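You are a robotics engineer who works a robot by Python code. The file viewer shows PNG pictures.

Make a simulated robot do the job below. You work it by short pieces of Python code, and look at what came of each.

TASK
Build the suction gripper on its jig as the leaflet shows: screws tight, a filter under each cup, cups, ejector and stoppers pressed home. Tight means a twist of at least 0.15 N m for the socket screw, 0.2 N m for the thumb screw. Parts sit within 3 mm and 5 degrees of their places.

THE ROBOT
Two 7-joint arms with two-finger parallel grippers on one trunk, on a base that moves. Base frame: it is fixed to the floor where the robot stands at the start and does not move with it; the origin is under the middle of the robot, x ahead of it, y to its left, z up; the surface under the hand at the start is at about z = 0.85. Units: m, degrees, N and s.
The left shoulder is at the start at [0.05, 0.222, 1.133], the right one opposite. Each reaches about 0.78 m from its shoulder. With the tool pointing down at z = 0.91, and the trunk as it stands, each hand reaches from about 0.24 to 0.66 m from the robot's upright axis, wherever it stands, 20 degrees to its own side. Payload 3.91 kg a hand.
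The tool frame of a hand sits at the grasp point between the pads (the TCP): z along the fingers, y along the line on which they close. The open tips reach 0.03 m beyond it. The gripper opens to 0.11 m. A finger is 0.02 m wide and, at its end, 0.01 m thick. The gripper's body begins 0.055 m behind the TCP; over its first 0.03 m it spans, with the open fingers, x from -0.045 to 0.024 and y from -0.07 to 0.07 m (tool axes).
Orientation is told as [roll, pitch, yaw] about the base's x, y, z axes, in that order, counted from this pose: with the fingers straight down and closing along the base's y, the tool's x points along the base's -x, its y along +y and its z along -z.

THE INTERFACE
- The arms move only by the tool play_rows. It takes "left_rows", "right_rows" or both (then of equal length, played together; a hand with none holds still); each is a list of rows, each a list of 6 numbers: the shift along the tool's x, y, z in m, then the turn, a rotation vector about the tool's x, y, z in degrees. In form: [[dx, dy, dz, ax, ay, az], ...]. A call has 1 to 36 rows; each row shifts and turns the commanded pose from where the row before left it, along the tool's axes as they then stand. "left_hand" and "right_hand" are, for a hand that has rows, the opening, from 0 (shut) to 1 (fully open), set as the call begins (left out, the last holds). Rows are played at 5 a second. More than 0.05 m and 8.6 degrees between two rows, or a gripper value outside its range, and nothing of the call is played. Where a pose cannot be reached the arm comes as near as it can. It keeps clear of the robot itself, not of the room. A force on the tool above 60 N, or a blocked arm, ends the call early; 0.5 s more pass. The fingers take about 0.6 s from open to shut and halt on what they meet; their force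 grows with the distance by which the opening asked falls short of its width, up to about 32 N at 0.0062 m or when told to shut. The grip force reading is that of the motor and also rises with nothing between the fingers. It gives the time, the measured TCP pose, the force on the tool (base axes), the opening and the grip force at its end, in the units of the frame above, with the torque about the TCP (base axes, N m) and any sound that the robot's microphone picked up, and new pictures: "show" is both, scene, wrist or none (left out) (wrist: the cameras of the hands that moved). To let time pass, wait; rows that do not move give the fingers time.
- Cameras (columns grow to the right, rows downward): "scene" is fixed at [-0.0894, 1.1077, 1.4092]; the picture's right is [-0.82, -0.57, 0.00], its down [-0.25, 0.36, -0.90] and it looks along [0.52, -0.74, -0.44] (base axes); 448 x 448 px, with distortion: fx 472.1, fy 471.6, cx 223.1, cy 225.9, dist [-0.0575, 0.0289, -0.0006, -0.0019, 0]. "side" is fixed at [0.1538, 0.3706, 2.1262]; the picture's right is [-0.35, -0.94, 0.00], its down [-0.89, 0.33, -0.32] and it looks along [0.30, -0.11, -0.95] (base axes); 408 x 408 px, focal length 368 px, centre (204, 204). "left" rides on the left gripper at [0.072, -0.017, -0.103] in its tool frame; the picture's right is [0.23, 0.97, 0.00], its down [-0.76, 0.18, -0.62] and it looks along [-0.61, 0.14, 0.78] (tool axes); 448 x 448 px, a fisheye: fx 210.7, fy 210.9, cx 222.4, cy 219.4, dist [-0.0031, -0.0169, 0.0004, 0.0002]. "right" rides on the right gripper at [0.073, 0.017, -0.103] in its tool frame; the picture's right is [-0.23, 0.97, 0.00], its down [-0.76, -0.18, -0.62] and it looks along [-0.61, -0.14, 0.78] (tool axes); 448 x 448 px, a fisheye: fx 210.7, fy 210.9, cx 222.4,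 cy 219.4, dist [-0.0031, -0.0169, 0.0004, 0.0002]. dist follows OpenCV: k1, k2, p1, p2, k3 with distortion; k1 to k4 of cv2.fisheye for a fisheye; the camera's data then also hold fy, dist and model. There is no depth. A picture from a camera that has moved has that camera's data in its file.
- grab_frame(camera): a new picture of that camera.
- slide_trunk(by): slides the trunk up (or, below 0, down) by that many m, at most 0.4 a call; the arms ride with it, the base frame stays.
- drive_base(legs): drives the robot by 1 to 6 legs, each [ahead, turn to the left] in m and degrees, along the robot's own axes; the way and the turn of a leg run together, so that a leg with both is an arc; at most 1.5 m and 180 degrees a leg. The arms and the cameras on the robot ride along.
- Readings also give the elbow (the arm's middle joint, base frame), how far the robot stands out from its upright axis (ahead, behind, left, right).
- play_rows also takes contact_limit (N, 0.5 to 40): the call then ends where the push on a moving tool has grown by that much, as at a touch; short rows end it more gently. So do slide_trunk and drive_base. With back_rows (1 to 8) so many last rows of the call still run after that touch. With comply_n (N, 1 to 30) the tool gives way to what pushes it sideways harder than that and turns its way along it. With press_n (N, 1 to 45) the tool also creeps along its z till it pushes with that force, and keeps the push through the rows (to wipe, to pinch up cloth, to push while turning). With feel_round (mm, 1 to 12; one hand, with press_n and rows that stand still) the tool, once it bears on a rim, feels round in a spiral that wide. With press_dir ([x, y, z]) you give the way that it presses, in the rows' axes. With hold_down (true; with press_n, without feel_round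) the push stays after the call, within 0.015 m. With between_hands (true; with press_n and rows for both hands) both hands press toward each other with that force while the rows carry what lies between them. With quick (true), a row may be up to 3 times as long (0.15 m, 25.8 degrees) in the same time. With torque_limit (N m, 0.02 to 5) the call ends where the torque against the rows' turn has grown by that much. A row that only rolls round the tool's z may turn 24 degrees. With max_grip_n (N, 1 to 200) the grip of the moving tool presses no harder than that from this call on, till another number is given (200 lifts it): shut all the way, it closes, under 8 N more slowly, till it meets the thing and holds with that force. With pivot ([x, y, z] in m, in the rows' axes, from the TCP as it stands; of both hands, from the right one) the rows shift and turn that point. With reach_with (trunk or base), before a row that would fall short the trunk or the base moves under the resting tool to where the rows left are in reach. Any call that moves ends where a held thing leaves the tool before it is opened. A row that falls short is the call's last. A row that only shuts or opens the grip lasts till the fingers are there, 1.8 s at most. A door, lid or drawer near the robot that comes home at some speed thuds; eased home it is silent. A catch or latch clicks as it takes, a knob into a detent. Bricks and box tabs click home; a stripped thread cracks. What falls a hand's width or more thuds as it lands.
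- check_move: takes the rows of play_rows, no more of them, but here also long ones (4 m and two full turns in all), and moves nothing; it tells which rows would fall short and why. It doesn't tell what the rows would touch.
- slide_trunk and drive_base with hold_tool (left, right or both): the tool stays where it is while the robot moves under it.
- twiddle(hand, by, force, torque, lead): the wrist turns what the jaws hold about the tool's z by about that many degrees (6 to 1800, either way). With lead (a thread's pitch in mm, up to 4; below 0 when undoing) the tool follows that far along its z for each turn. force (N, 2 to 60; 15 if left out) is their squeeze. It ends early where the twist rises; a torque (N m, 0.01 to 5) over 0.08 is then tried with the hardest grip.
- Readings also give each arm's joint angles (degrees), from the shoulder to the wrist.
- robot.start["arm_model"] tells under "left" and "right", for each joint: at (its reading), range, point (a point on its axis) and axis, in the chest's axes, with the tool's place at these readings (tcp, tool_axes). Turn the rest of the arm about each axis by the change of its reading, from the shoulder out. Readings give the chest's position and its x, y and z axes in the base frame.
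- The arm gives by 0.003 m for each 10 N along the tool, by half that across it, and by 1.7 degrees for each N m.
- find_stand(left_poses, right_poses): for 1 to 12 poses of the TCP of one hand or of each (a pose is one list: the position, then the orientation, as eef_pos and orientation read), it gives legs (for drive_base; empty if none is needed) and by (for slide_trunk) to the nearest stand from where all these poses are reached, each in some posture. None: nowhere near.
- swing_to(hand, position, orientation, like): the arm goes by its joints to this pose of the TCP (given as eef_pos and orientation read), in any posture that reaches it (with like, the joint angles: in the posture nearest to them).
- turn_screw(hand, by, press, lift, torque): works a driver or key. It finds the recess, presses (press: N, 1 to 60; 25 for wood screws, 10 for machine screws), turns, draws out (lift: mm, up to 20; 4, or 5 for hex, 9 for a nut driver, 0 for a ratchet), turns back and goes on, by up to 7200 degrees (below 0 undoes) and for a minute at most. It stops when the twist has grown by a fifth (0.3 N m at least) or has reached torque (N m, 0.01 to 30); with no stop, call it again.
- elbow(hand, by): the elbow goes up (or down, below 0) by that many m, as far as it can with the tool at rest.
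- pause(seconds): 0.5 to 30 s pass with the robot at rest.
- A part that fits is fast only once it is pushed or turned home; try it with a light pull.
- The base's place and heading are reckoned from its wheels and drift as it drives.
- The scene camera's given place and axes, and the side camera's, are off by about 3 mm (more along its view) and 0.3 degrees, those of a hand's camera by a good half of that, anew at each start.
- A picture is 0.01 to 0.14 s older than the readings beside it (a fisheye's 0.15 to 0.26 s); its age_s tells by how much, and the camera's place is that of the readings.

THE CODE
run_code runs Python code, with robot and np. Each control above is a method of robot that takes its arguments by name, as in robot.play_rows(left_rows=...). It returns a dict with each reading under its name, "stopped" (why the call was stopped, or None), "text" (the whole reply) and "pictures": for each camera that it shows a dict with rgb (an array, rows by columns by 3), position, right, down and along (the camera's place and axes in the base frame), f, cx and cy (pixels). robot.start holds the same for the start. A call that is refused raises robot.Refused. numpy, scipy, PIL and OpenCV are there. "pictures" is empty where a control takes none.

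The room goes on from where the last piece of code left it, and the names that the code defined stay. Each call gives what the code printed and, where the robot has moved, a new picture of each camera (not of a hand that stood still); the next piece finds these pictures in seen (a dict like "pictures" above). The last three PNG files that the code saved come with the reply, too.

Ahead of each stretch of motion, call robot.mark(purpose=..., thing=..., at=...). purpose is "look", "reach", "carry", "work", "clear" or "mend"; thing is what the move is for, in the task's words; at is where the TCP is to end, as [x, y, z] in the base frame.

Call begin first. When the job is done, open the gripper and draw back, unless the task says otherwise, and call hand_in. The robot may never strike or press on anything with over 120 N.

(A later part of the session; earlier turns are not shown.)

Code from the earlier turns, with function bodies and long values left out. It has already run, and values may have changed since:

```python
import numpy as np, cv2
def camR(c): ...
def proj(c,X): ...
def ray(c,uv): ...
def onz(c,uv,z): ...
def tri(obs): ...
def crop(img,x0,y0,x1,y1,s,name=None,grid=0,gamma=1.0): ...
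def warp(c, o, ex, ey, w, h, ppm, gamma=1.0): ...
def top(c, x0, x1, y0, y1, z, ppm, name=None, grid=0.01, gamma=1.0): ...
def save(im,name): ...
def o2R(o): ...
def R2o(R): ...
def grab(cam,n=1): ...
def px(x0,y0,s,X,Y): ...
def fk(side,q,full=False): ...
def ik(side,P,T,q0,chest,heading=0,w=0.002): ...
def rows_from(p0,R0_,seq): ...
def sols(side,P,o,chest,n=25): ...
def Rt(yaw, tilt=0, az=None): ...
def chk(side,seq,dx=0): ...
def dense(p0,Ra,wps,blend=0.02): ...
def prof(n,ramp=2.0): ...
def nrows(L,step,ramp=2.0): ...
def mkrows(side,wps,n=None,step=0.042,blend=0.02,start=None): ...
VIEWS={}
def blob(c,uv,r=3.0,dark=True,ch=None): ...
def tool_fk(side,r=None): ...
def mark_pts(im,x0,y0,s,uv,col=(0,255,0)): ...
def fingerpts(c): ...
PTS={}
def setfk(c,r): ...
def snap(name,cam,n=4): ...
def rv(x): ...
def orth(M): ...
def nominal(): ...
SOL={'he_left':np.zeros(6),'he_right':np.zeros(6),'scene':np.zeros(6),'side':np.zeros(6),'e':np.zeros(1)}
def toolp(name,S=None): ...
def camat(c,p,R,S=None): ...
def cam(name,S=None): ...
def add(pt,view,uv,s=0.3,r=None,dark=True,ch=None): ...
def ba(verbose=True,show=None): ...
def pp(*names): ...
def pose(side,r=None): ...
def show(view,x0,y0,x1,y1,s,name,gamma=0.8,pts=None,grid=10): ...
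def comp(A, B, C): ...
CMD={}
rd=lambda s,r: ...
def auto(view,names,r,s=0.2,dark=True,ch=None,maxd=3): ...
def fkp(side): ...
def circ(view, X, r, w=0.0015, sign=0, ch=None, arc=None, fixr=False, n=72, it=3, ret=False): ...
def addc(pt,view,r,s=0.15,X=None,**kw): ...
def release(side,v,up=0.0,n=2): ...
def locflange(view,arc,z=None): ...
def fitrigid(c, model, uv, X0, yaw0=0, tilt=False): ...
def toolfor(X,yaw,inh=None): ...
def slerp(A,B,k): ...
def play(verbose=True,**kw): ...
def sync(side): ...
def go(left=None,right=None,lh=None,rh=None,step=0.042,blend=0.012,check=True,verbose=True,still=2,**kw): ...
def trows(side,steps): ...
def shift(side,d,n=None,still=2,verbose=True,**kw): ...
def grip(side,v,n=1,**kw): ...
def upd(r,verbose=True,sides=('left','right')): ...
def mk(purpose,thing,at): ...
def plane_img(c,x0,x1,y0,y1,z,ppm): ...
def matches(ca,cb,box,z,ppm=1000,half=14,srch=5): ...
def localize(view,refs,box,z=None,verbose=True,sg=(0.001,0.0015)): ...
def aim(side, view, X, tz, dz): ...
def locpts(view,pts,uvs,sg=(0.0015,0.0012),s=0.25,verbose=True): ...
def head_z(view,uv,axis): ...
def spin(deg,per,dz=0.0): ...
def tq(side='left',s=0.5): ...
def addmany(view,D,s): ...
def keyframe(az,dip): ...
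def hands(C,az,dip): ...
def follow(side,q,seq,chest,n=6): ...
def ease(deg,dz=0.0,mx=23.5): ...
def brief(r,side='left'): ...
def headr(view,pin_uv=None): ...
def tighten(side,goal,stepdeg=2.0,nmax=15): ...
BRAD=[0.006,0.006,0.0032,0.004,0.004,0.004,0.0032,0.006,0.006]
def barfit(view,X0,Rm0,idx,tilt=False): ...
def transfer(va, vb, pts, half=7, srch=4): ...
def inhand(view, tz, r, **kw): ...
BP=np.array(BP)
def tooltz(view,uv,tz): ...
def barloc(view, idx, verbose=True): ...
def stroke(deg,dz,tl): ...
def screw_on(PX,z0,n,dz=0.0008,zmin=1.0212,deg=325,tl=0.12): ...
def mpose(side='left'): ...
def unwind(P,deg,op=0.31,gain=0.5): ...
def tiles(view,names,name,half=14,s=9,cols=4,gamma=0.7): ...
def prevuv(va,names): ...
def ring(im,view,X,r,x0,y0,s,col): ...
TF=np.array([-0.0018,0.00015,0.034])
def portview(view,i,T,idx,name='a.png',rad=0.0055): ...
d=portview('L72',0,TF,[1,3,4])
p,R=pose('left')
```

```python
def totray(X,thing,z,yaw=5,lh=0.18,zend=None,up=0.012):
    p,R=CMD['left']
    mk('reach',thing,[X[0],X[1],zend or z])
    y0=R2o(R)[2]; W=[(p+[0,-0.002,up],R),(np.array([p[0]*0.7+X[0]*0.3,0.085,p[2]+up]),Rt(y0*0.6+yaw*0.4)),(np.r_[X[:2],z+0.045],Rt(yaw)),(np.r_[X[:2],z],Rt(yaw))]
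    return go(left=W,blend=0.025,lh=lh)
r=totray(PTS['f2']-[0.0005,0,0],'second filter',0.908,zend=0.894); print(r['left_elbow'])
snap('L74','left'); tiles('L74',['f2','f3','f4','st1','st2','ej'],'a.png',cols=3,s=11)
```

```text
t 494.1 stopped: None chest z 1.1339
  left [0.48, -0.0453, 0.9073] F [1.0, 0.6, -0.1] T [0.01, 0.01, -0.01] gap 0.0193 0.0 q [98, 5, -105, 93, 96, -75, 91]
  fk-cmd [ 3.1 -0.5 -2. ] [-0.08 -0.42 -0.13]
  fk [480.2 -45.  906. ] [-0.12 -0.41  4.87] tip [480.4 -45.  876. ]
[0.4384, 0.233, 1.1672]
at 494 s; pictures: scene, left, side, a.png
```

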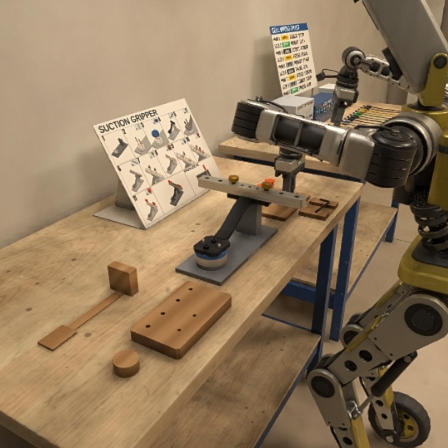

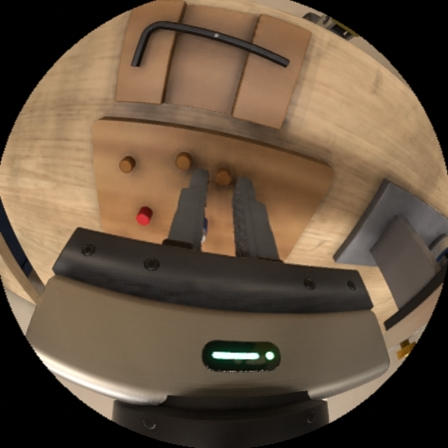

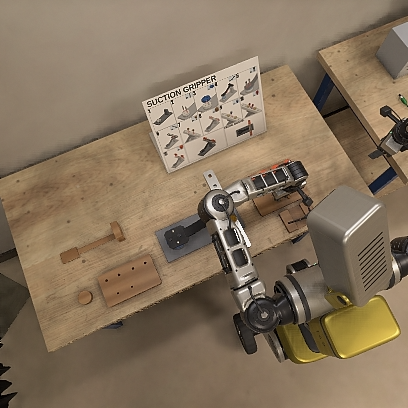

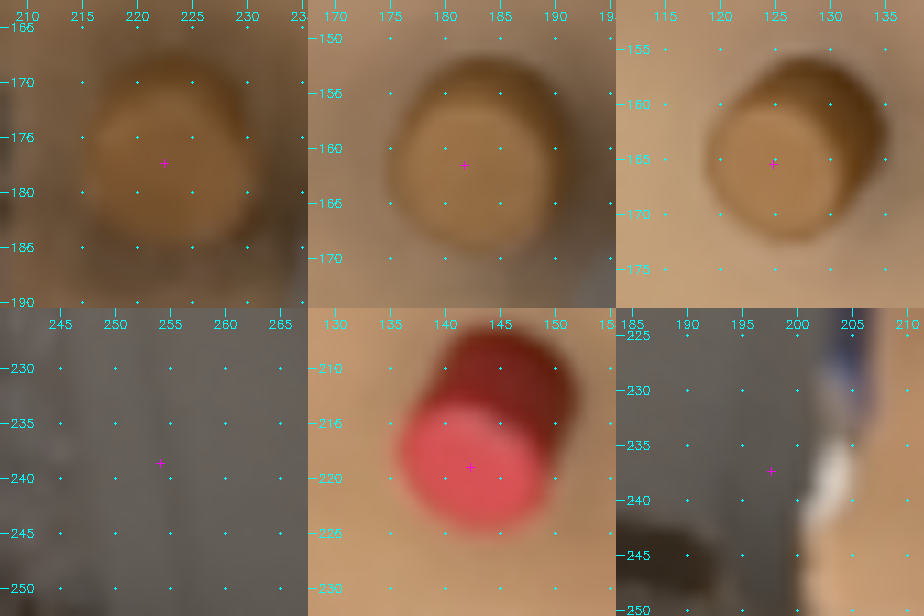

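```python
p,R=locpts('L74',['f2','f3','f4','st2'],[(222.8,178.0),(182.3,162.4),(125.0,166.1),(142.6,219.0)])
d=aim('left','L74',PTS['f2'],0.03,0.8945-p[2]); print(p*1000,d*1000)
r=shift('left',[d[0]*0.9,d[1]*0.9,d[2]],n=4,still=1,contact_limit=3)
r=grip('left',0.0,2,max_grip_n=20)
snap('L75','left')
show('L75',185,150,255,220,12,'a.png',0.6,pts=['f2'],grid=5)
SOL['v_L75']=SOL['v_L74'].copy(); names=['f3','f4','st2']
T=transfer('L74','L75',prevuv('L74',names),half=7); print(T.round(2))
p,R=locpts('L75',names,T[:,:2]); print(p*1000, R.T@(PTS['f2']-p)*1000)
```

```text
L74 d [-0.43 -0.43 -0.07  0.   -0.01  0.01] res px [-0.   0.  -0.2 -0.2  0.2 -0.1  0.   0.5]
[479.74178636 -45.3819973  905.90826159] [ -2.42566949   1.01032695 -11.40826159]
t 495.3 stopped: None chest z 1.1339
  left [0.4776, -0.0438, 0.8968] F [1.0, 0.7, -0.5] T [0.02, -0.04, -0.01] gap 0.0193 0.0 q [97, 6, -106, 94, 95, -74, 92]
  fk-cmd [0.6 0.7 0.3] [-0.05 -0.33 -0.12]
  fk [477.4 -43.1 895.7] [-0.12 -0.45  4.84] tip [477.6 -43.1 865.7]
t 496.4 stopped: None chest z 1.1339
  left [0.4776, -0.0438, 0.8967] F [0.4, 0.0, -0.4] T [0.04, 0.01, 0.0] gap 0.0103 17.8 q [97, 6, -106, 94, 95, -74, 92]
  fk-cmd [-0.2  0.2 -0.4] [ 0.07 -0.22 -0.17]
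  fk [476.9 -43.1 895.1] [-0.01 -0.45  4.75] tip [477.2 -43.1 865.1]
[[175.96 171.38   0.96]
 [117.32 175.03   0.99]
 [136.89 229.21   0.99]]
   L75 d [ 0.05 -0.3   0.54 -0.01 -0.    0.02] res px [-0.1 -0.2 -0.   0.1  0.1  0.1]
[476.98305531 -43.44708179 895.6724019 ] [-0.2613401  -1.00520131 27.12563607]
at 496 s; pictures: scene, left, side, a.png
```

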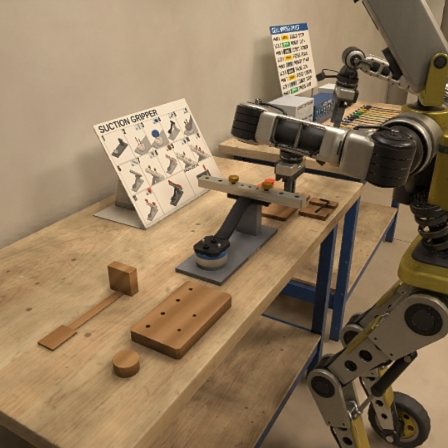

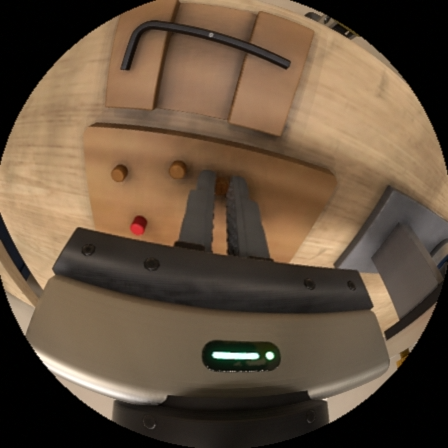

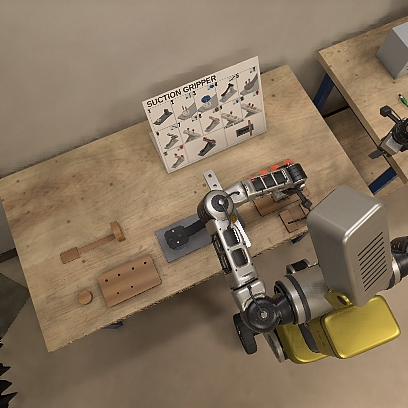

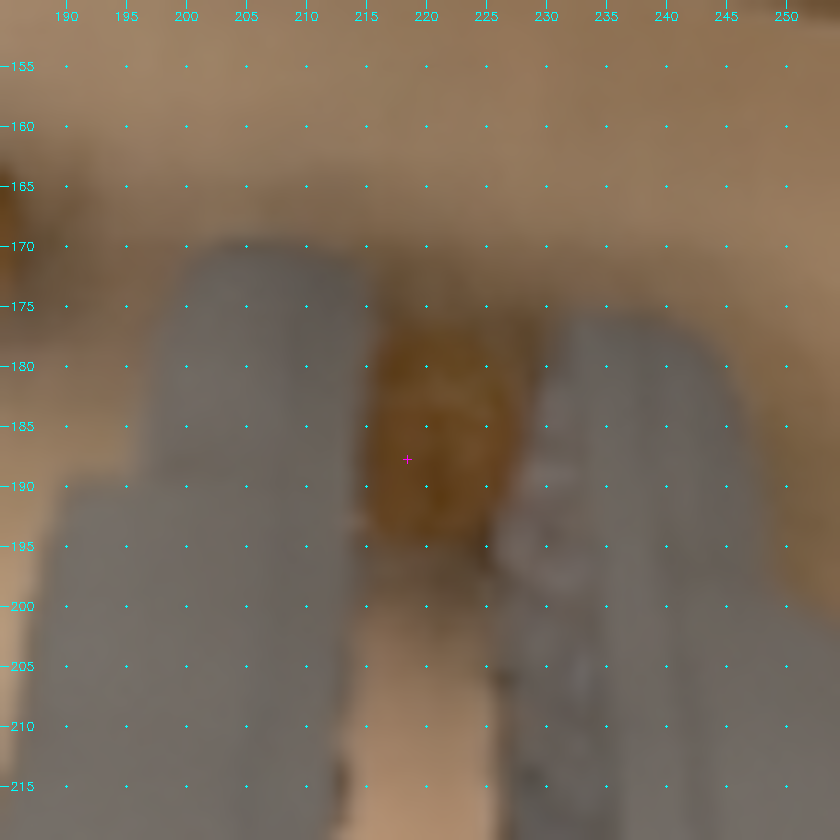

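```python
def tobar(i,thing,T,gap=0.0045,yaw=5,lift=0.045,zend=None,over=0.022):
    p,R=CMD['left']; Rr=Rt(yaw); H=BP[i]-Rr@T+[0,0,gap]
    mk('carry',thing,[H[0],H[1],zend or H[2]-gap])
    y0=R2o(R)[2]
    return go(left=[(p+[0,0,lift],R),(np.array([p[0]*0.25+H[0]*0.75,0.085,H[2]+over]),Rt(y0*0.2+yaw*0.8)),(H+[0,-0.004,over],Rr),(H,Rr)],blend=0.02)
TF=np.array([-0.0003,0.0001,0.0356])
r=tobar(1,'second filter',TF)
snap('L76','left')
d=portview('L76',1,TF,[3,4,5]); d=portview('L76',1,TF,[3,4,5])
for tz,arc,sg in [(0.0271,[(-50,50)],0),(0.0356,[(135,225)],0)]:
    print(tz,inhand('L76',tz,0.0055,w=0.0015,ch=[1,0,-1],arc=arc,fixr=True,sign=-1))
```

```text
t 499.3 stopped: None chest z 1.1326
  left [0.5639, 0.1814, 1.0268] F [0.0, -0.4, -0.8] T [0.03, 0.0, -0.02] gap 0.0103 18.1 q [109, 39, -101, 93, 104, -91, 58]
  fk-cmd [-0.2 -0.1 -0.2] [ 0.2  -0.16  0.3 ]
  fk [ 563.8  181.  1027.4] [ 0.18 -0.17  5.3 ] tip [563.9 181.1 997.4]
  hand [ 564.58  181.75 1028.92] to go [-0.67 -0.77 -5.82]
  hand [ 564.58  181.74 1028.92] to go [-0.68 -0.77 -5.82]
0.0271 (array([-0.00027281,  0.00030669,  0.02710181]), 0.0055, 0.1414506540944762)
0.0356 (array([-0.00128475,  0.00031009,  0.0356049 ]), 0.0055, 0.06907749164526195)
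at 499 s; pictures: scene, left, side, a.png
```

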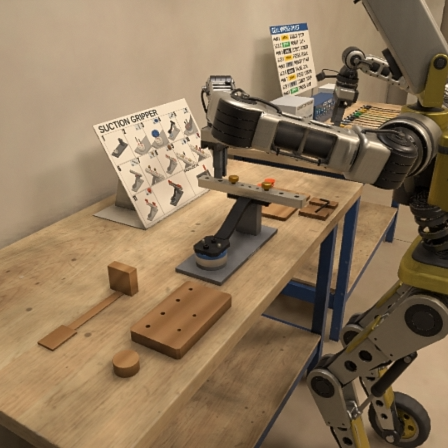

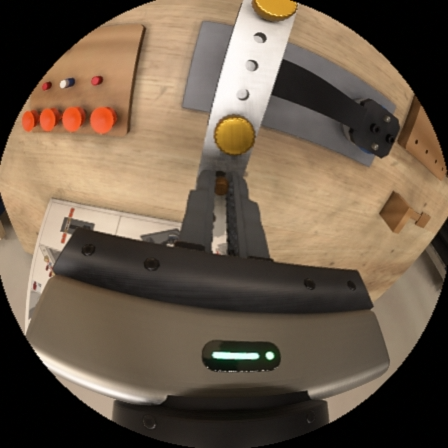

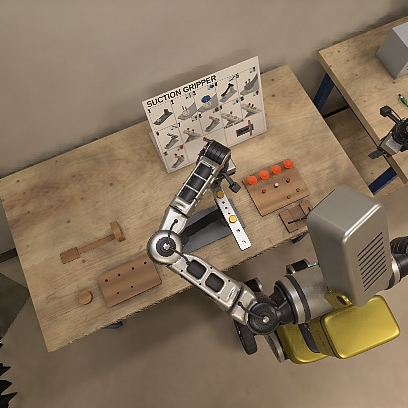

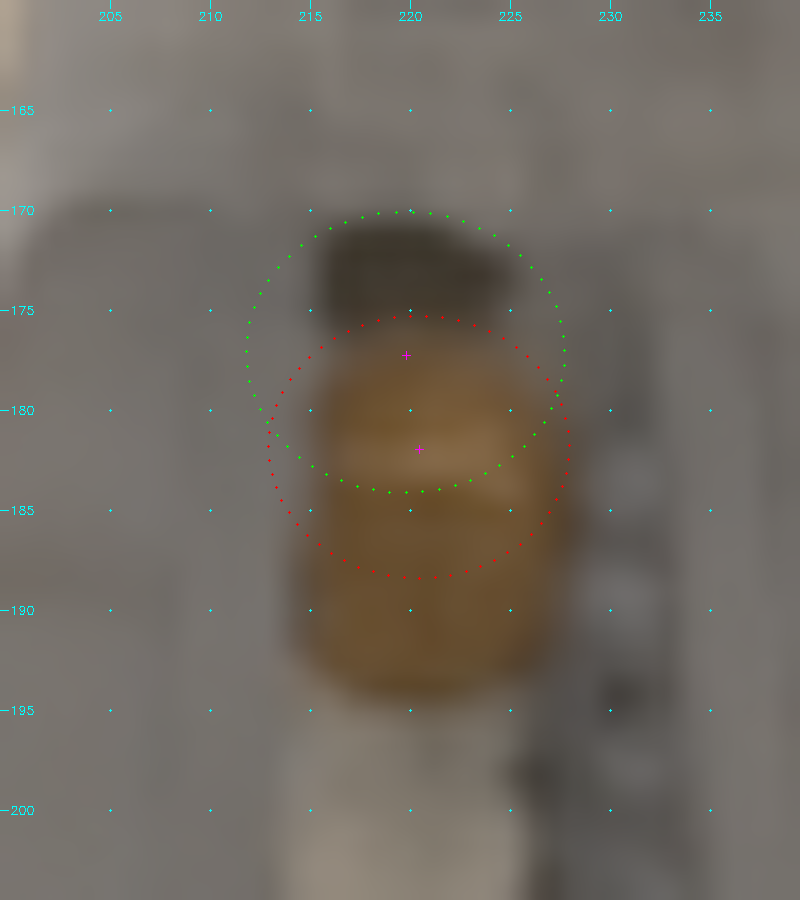

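```python
TF=np.array([-0.0007,0.0002,0.0356])
def sink(view,i,T,total,gain=0.9):
    p,R=toolp(view); d=BP[i]-(p+R@T); e=d[:2]*gain; h=-d[2]; print('  to go',(d*1000).round(2))
    a=max(h-0.0015,0.001); rest=total-a; n=int(np.ceil(rest/0.0017))
    steps=[[e[0]*0.6,e[1]*0.6,-a*0.5],[e[0]*0.4,e[1]*0.4,-a*0.5]]+[[0,0,-rest/n]]*n+[[0,0,0]]*2
    return play(left_rows=trows('left',steps),contact_limit=3)
r=sink('L76',1,TF,0.0094)
snap('L77','left'); SOL['v_L77']=SOL['v_L76'].copy()
d=portview('L77',1,TF,[3,4,5])
```

```text
to go [-1.06 -0.91 -5.82]
t 501.1 stopped: stopped in row 6 (left hand): the force on the tool changed by as much as was asked; the commanded pose now lies on the row's line, as far along as the tool got chest z 1.1326
  left [0.5622, 0.1812, 1.0199] F [0.4, 0.5, -0.4] T [-0.02, -0.01, 0.01] gap 0.0102 17.3 q [108, 40, -101, 94, 104, -90, 58]
  fk-cmd [0. 0. 0.] [ 0.21 -0.05  0.28]
  fk [ 562.2  181.  1019.6] [ 0.26 -0.12  5.37] tip [562.3 181.1 989.6]
  hand [ 563.37  181.29 1021.26] to go [ 0.18 -0.5   1.84]
at 501 s; pictures: scene, left, side, a.png
```

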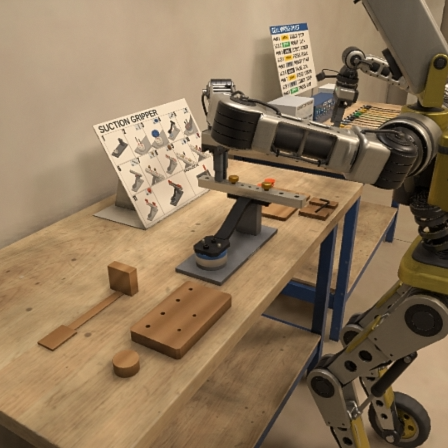

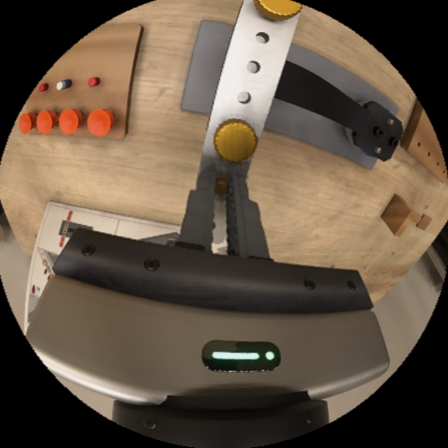

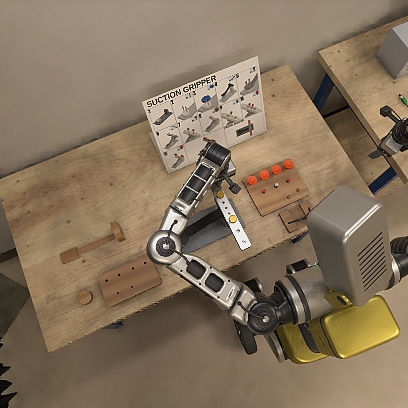

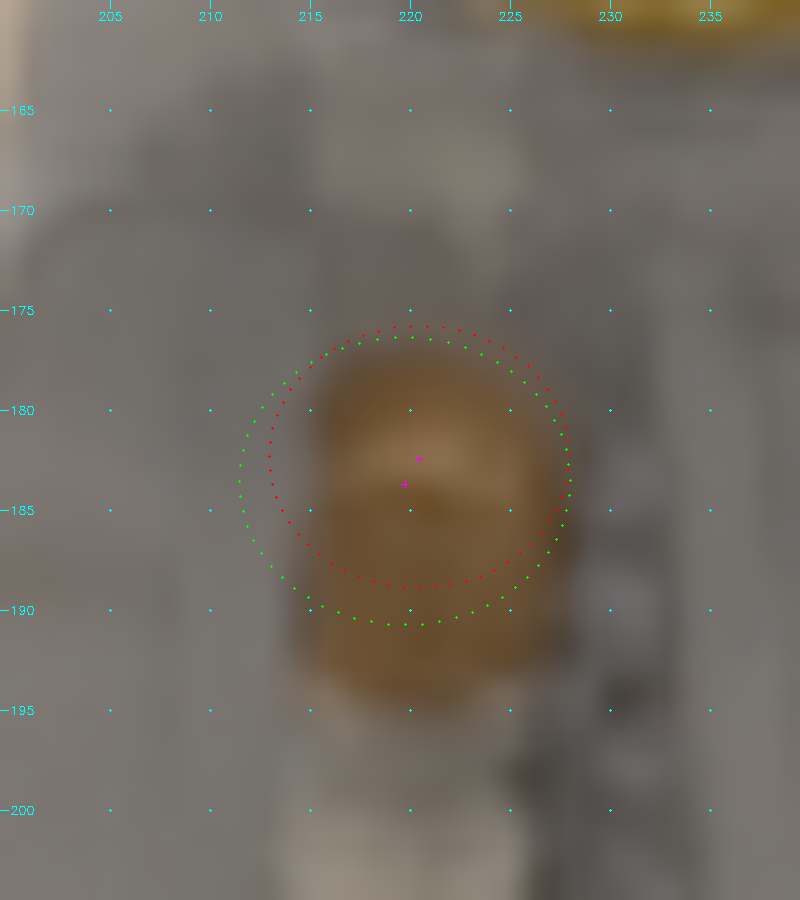

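```python
r=play(left_rows=trows('left',[[0.0002,-0.0004,-0.0004],[0,0,-0.0009],[0,0,-0.0009],[0,0,0],[0,0,0]]),contact_limit=3)
snap('L78','left'); SOL['v_L78']=SOL['v_L77'].copy()
d=portview('L78',1,TF,[3,4,5])
```

```text
t 502.2 stopped: None chest z 1.1326
  left [0.5633, 0.1807, 1.0166] F [0.3, -0.6, 0.2] T [0.01, 0.01, 0.02] gap 0.0108 18.9 q [108, 40, -101, 94, 104, -90, 58]
  fk-cmd [ 0.5 -0.7 -0.4] [ 0.15 -0.03  0.12]
  fk [ 562.9  179.8 1016.9] [ 0.26 -0.11  5.29] tip [563.  180.  986.9]
  hand [ 563.79  180.54 1018.97] to go [-0.23  0.25  4.13]
at 502 s; pictures: scene, side, a.png
```

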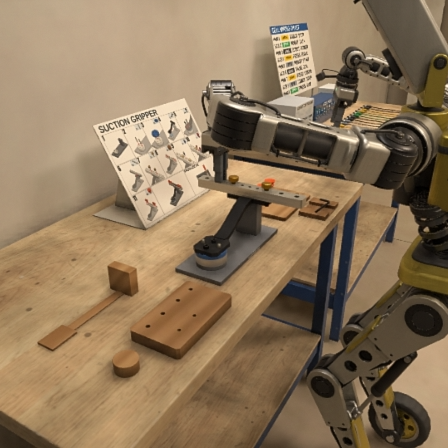

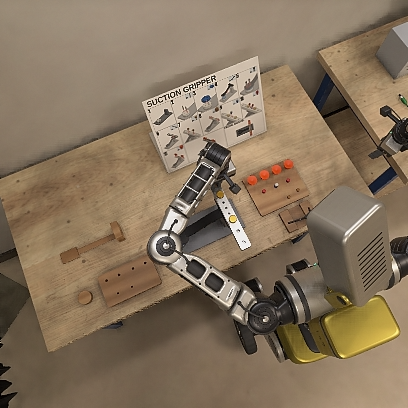

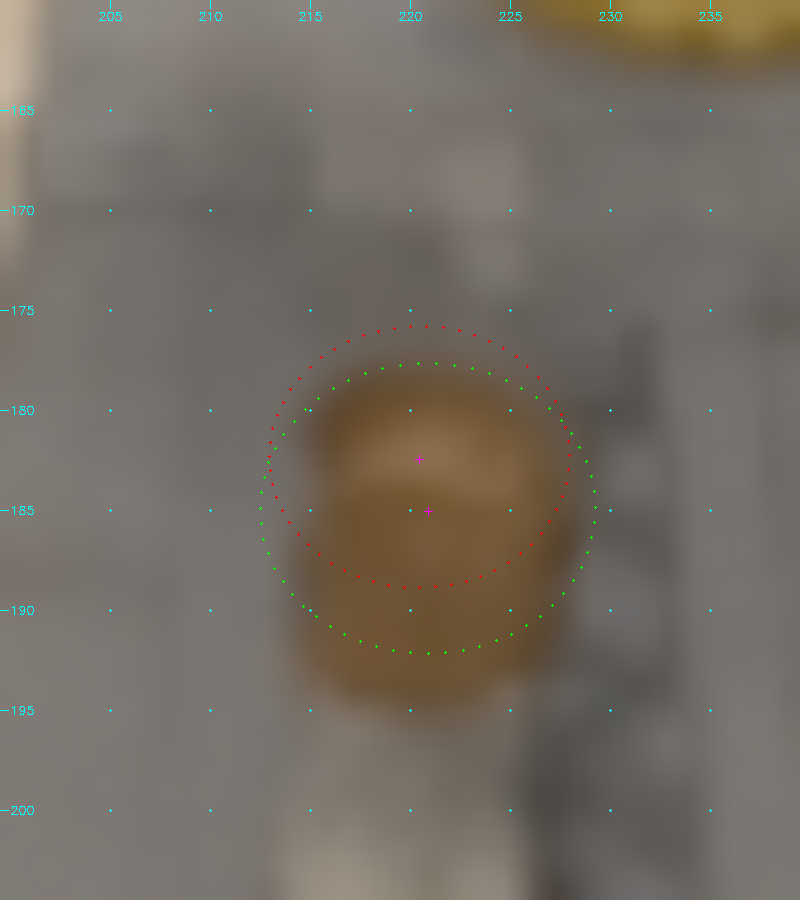

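```python
def dropit(thing,view,i):
    p,R=pose('left'); mk('clear',thing,p+[0,0,0.014])
    r=play(False,left_rows=trows('left',[[0,0,0],[0,0,0.002],[0,0,0.006],[0,0,0.006],[0,0,0]]),left_hand=0.18); brief(r)
    snap(view,'left'); im=show(view,190,150,250,210,10,None,0.6,pts=[BP[i]],grid=5); save(im,'b.png')
    a=np.asarray(VIEWS[view]['rgb'],float)[174:181,217:224].reshape(-1,3).mean(0); print('  port colour',a.round(0)); return a[0]/a[2]>1.6
ok=dropit('second filter','L79',1)
if ok:
    r=totray(PTS['f3']-[0.0015,0,0],'third filter',0.909,zend=0.894,up=0.016); print(r['left_elbow'])
    snap('L80','left'); tiles('L80',['f3','f4','st1','st2','ej'],'a.png',cols=3,s=11)
```

```text
t 503.7 None [ 563.  180. 1031.] [ 0.3 -0.2  5.2] F [-0.3, -0.7, 0.4] Tz 0.02 gap 0.0194 q7 57.9
  port colour [50. 33. 17.]
t 506.4 stopped: None chest z 1.1305
  left [0.4707, -0.075, 0.9106] F [0.0, -0.1, 0.9] T [0.0, 0.01, 0.0] gap 0.0194 0.0 q [98, 0, -105, 90, 99, -76, 93]
  fk-cmd [-1.2  2.2  0.8] [ 0.31 -0.16  0.4 ]
  fk [471.1 -73.8 909.8] [ 0.3  -0.19  5.4 ] tip [471.2 -73.6 879.8]
[0.4359, 0.2041, 1.1674]
at 506 s; pictures: scene, left, side, b.png, a.png
```

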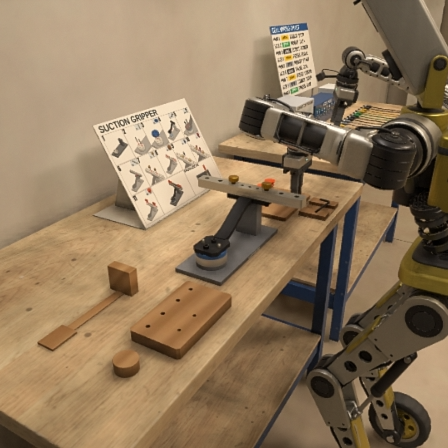

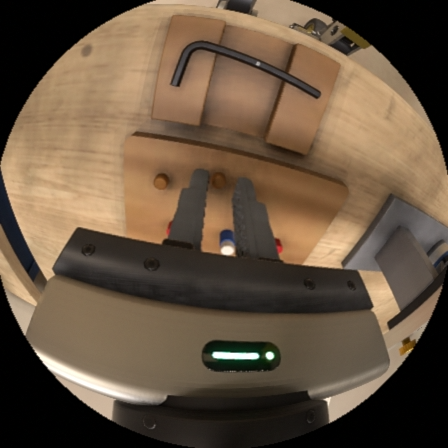

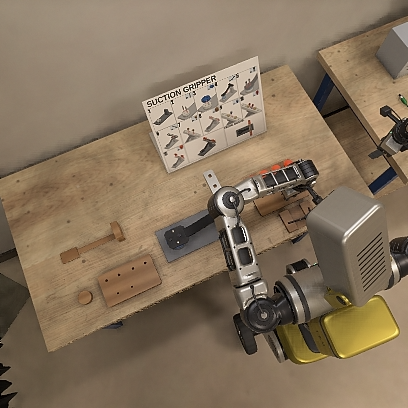

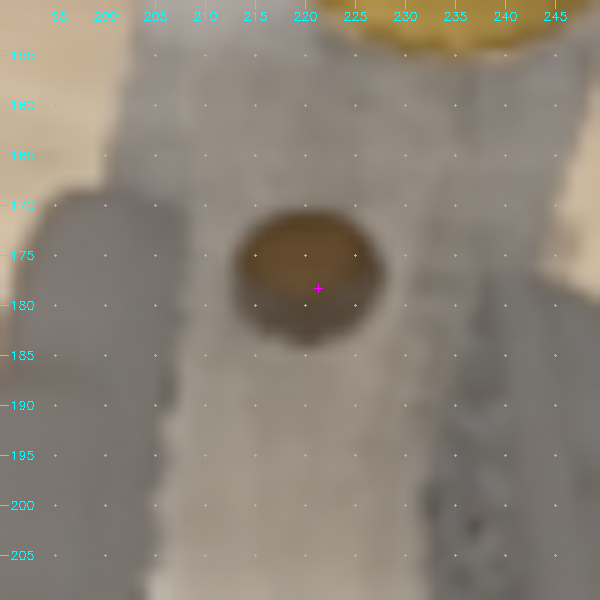

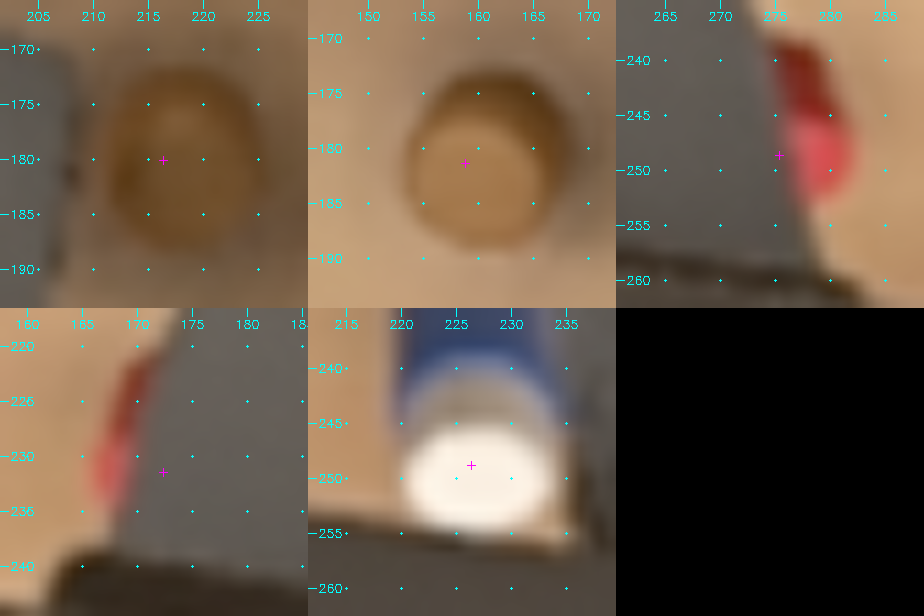

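```python
p,R=locpts('L80',['f3','f4','ej'],[(218.2,182.0),(159.8,183.2),(226.8,250.0)])
d=aim('left','L80',PTS['f3'],0.03,0.8943-p[2]); print(p*1000,d*1000)
r=shift('left',[d[0]*0.9,d[1]*0.9,d[2]],n=4,still=1,contact_limit=3)
r=grip('left',0.0,2,max_grip_n=20)
snap('L81','left')
show('L81',185,150,255,220,12,'a.png',0.6,pts=['f3'],grid=5)
SOL['v_L81']=SOL['v_L80'].copy(); names=['f4']
key=[onz(cam('L80'),uv,0.875)[0] for uv in [(258,64),(318,95)]]
T=transfer('L80','L81',prevuv('L80',names),half=7); print(T.round(2))
p,R=locpts('L81',names,T[:,:2]); print(p*1000, R.T@(PTS['f3']-p)*1000)
```

```text
L80 d [-1.35 -1.17 -0.11  0.   -0.    0.01] res px [-1.  -0.   0.1 -0.1  0.3  0.1]
[469.73842417 -74.93703249 909.70584236] [  3.98057206  -1.22564281 -15.40584236]
t 507.8 stopped: None chest z 1.1305
  left [0.4759, -0.0762, 0.8942] F [0.2, 0.0, 0.6] T [0.0, -0.01, 0.0] gap 0.0194 0.1 q [96, -1, -106, 88, 97, -75, 92]
  fk-cmd [ 1.  -0.7  0.2] [ 0.23 -0.08  0.2 ]
  fk [476.2 -76.5 894.3] [ 0.31 -0.15  5.32] tip [476.3 -76.3 864.3]
t 508.9 stopped: None chest z 1.1305
  left [0.476, -0.0762, 0.8945] F [0.2, 0.5, 0.8] T [0.0, 0.02, -0.01] gap 0.0105 18.2 q [96, -1, -106, 88, 97, -75, 92]
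  fk-cmd [ 0.4 -0.8  0.6] [ 0.06 -0.05  0.13]
  fk [476.1 -77.  894.8] [ 0.21 -0.14  5.31] tip [476.2 -76.8 864.8]
[[159.92 187.82   0.97]]
   L81 d [-0.57 -0.76 -0.26 -0.    0.   -0.  ] res px [-0. -0.]
[475.56396837 -77.72048441 894.52074235] [ 1.65642357  1.78476819 25.97062446]
at 509 s; pictures: scene, left, side, a.png
```

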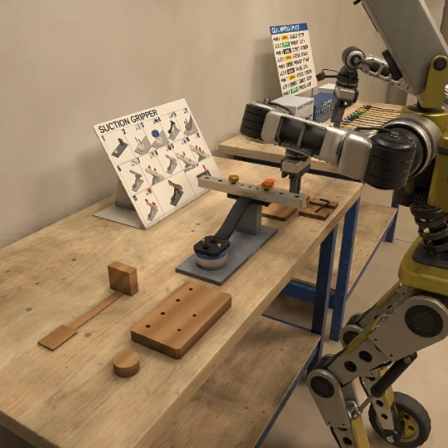

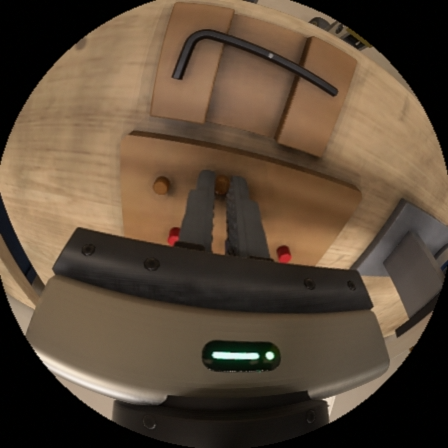

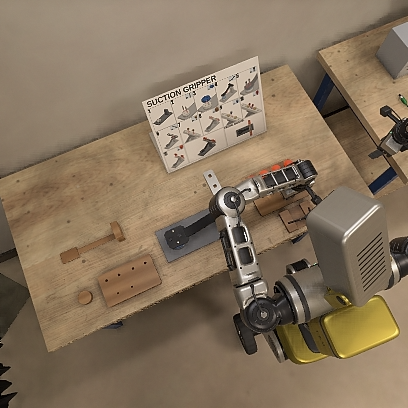

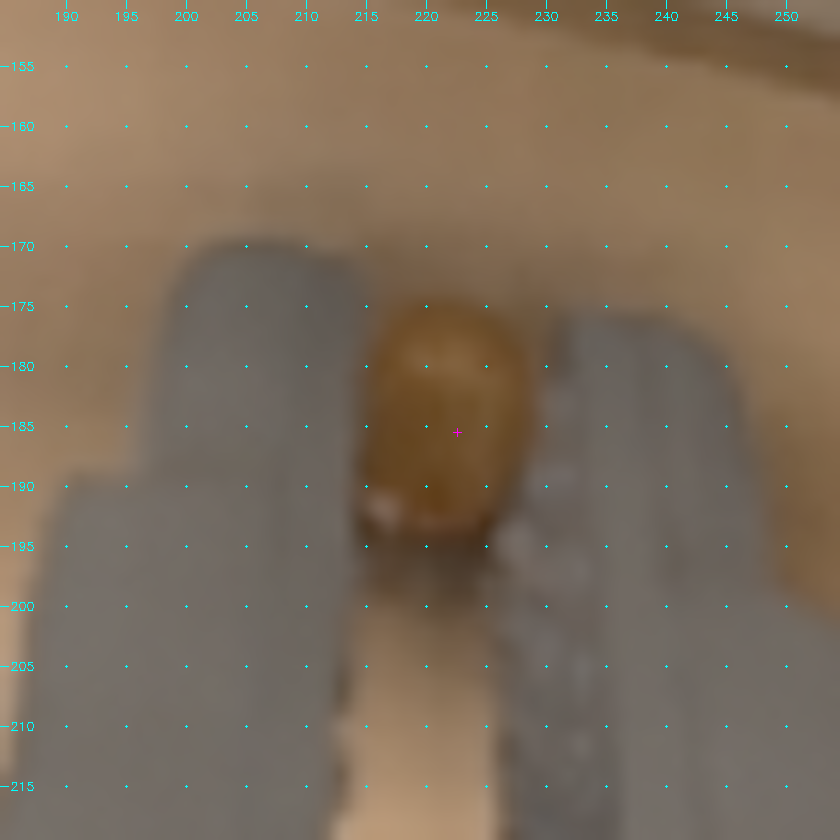

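```python
TF=np.array([0.0014,0.0002,0.0345])
r=tobar(7,'third filter',TF,yaw=-85,gap=0.004)
snap('L82','left')
d=portview('L82',7,TF,[3,4,5,8]); d=portview('L82',7,TF,[3,4,5,8])
for tz,arc,sg in [(0.026,[(-135,-35)],0),(0.0345,[(50,140)],0)]:
    print(tz,inhand('L82',tz,0.0055,w=0.0025,ch=[1,0,-1],arc=arc,fixr=True,sign=-1))
print(r['left_elbow'])
```

```text
t 512.8 stopped: None chest z 1.1333
  left [0.3986, 0.167, 1.0256] F [0.0, 0.2, -0.7] T [-0.02, -0.02, 0.02] gap 0.0105 18.0 q [104, 52, -86, 132, 107, -95, -4]
  fk-cmd [ 4.   1.8 -0.7] [-0.23 -0.12  0.09]
  fk [ 399.2  167.3 1025.3] [  0.09  -0.24 -84.91] tip [399.3 167.1 995.3]
  hand [ 399.88  166.72 1026.71] to go [-4.71 -1.14 -4.7 ]
  hand [ 399.88  166.72 1026.71] to go [-4.71 -1.14 -4.7 ]
0.026 (array([2.70357683e-03, 4.87303607e-05, 2.59887540e-02]), 0.0055, 0.2014360947550241)
0.0345 (array([0.00070703, 0.00025641, 0.0344974 ]), 0.0055, 0.07416791595977325)
[0.3336, 0.4457, 1.1817]
at 513 s; pictures: scene, left, side, a.png
```

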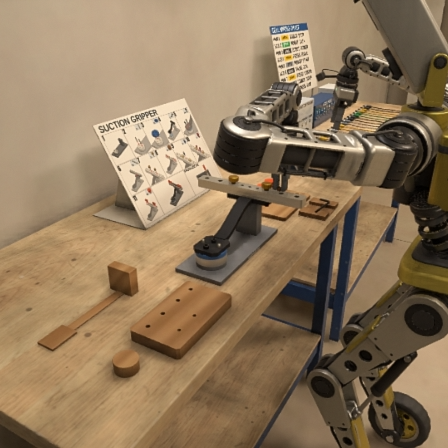

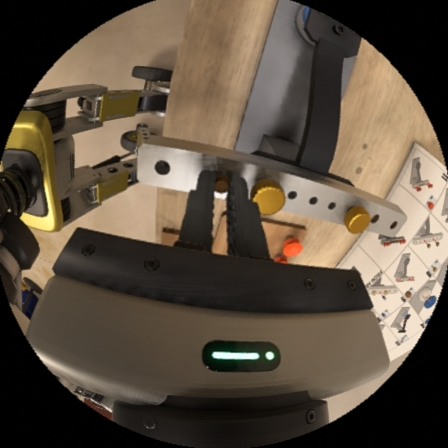

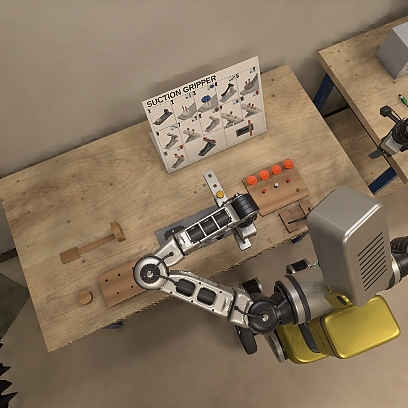

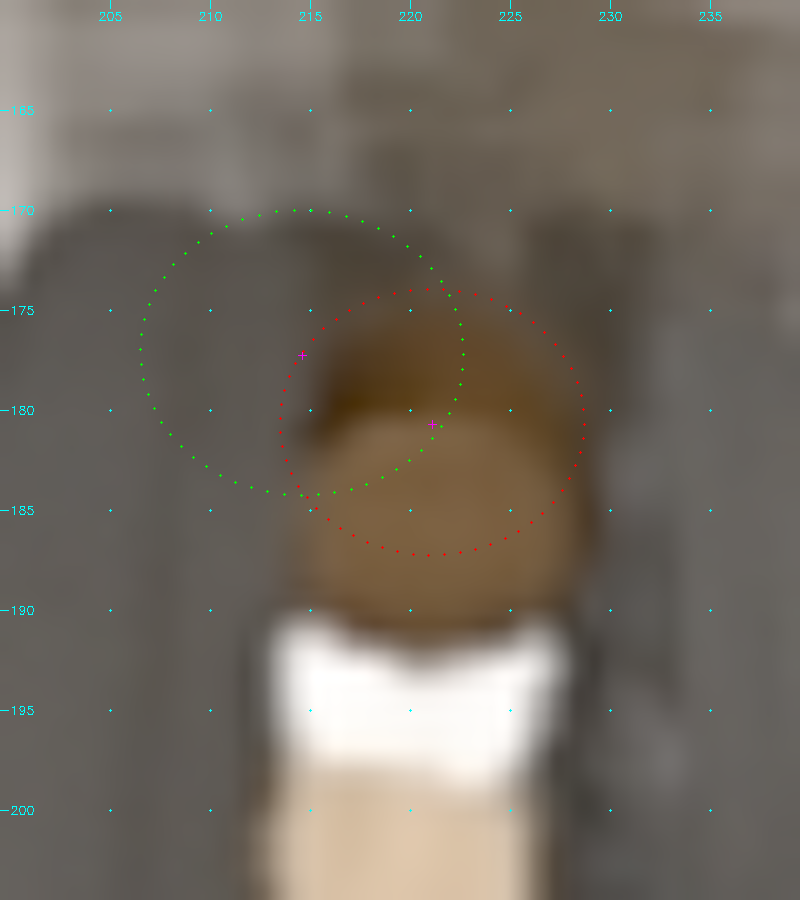

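```python
print(tooltz('L82',(221,186.3),0.026)*1000)
TF=np.array([0.0015,0.0002,0.0345])
p,R=toolp('L82'); d=BP[7]-(p+R@TF); print(d*1000)
r=shift('left',[d[0]*0.9,d[1]*0.9,d[2]+0.0022],n=3,still=2,contact_limit=3)
snap('L83','left'); SOL['v_L83']=SOL['v_L82'].copy()
d=portview('L83',7,TF,[3,4,5,8])
```

```text
[ 1.58215733  0.10348654 26.        ]
[-4.69983171 -1.23474645 -4.70297178]
t 514.0 stopped: None chest z 1.1331
  left [0.3925, 0.1657, 1.0229] F [0.1, -0.6, -0.4] T [0.02, 0.0, 0.0] gap 0.0105 17.8 q [106, 53, -88, 134, 107, -94, -3]
  fk-cmd [-2.   0.7  0.2] [-0.13 -0.08  0.1 ]
  fk [ 391.4  166.2 1023.3] [  0.1   -0.2  -84.87] tip [391.4 166.1 993.3]
  hand [ 393.64  165.2  1023.3 ] to go [ 1.53  0.27 -1.3 ]
at 514 s; pictures: scene, left, side, a.png
```

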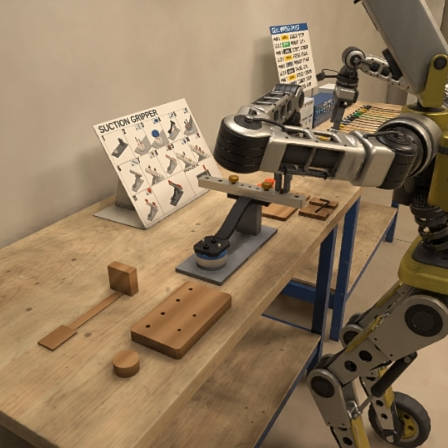

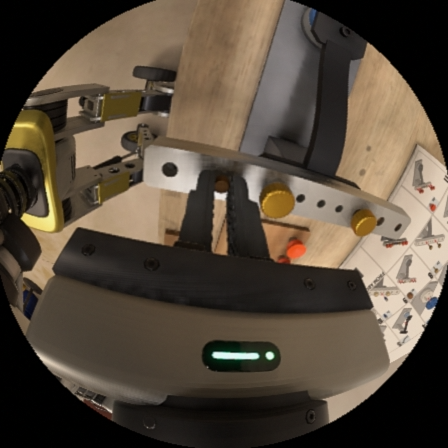

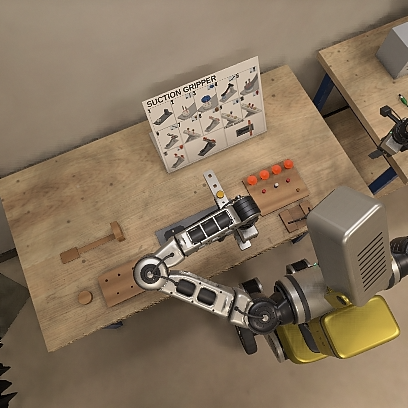

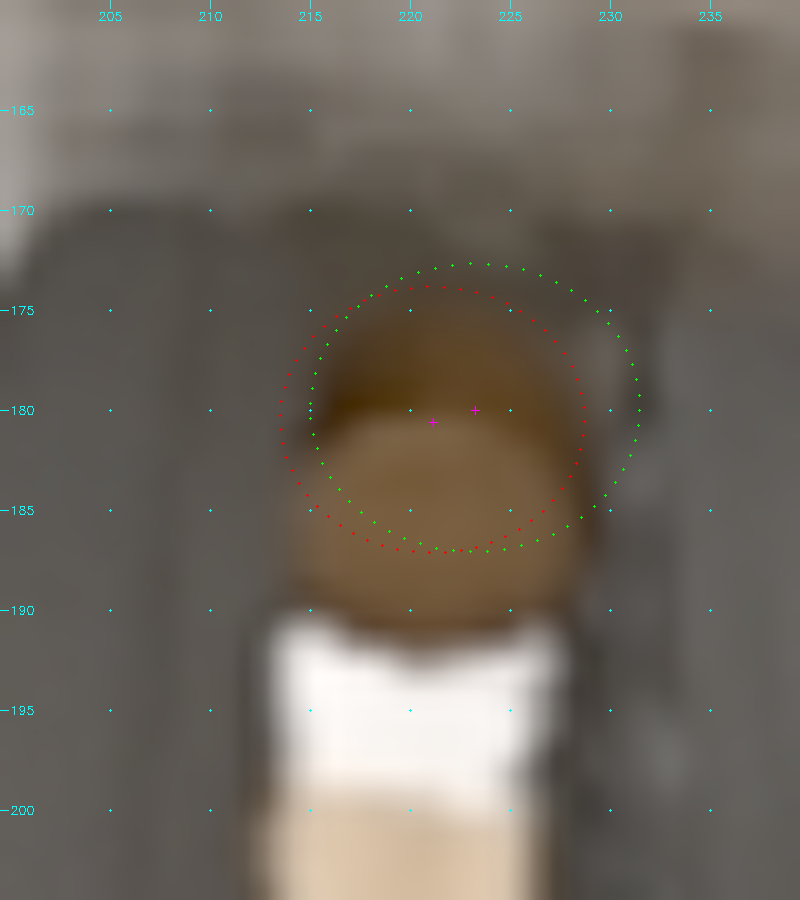

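```python
r=play(left_rows=trows('left',[[0.0008,0.00015,0],[0.0005,0.0001,-0.0002],[0,0,-0.0011],[0,0,-0.0011],[0,0,-0.0011],[0,0,-0.001],[0,0,0],[0,0,0]]),contact_limit=3)
snap('L84','left'); SOL['v_L84']=SOL['v_L83'].copy()
d=portview('L84',7,TF,[3,4,5,8])
```

```text
t 515.9 stopped: stopped in row 7 (left hand): the force on the tool changed by as much as was asked; the commanded pose now lies on the row's line, as far along as the tool got chest z 1.1331
  left [0.3938, 0.1661, 1.0191] F [0.3, -0.5, 0.2] T [0.02, -0.01, 0.03] gap 0.0105 18.0 q [105, 53, -88, 134, 106, -94, -3]
  fk-cmd [0. 0. 0.] [-0.18 -0.04  0.15]
  fk [ 391.9  166.2 1020.2] [ 7.000e-02 -2.900e-01 -8.479e+01] tip [391.9 166.  990.2]
  hand [ 394.06  165.49 1020.08] to go [1.13 0.03 1.93]
at 516 s; pictures: scene, left, side, a.png
```

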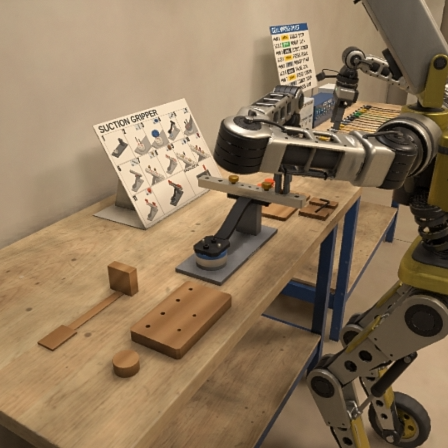

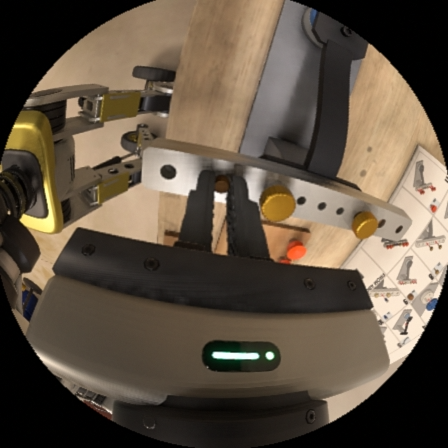

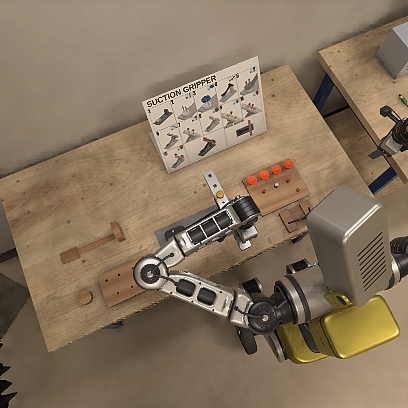

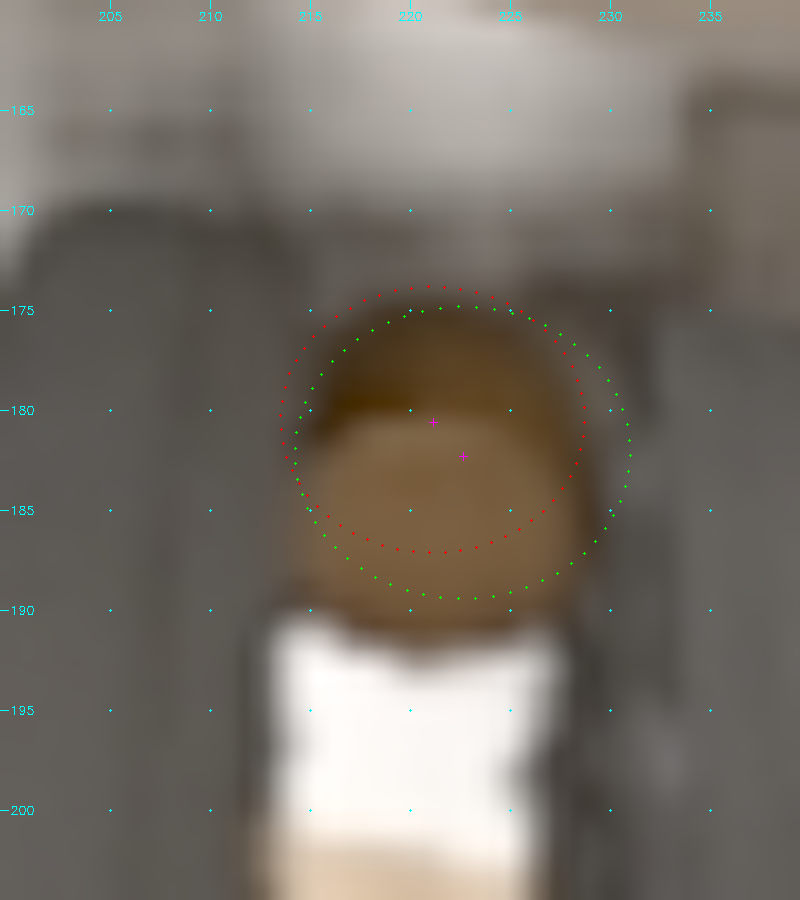

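```python
r=play(left_rows=trows('left',[[0.0006,0,0.0002],[0.0005,0,0],[0,0,-0.0007],[0,0,-0.0008],[0,0,-0.0008],[0,0,0],[0,0,0]]),contact_limit=3)
snap('L85','left'); SOL['v_L85']=SOL['v_L84'].copy()
d=portview('L85',7,TF,[3,4,5,8])
```

```text
t 517.6 stopped: stopped in row 6 (left hand): the force on the tool changed by as much as was asked; the commanded pose now lies on the row's line, as far along as the tool got chest z 1.133
  left [0.3939, 0.1666, 1.0191] F [-0.1, 0.5, -0.5] T [-0.01, 0.0, -0.02] gap 0.0105 17.5 q [105, 53, -88, 133, 106, -94, -4]
  fk-cmd [0. 0. 0.] [-0.07 -0.01  0.1 ]
  fk [ 392.9  166.6 1020. ] [ 6.00e-02 -2.30e-01 -8.48e+01] tip [392.9 166.5 990. ]
  hand [ 395.04  165.85 1019.93] to go [ 0.17 -0.36  2.07]
at 518 s; pictures: scene, side, a.png
```

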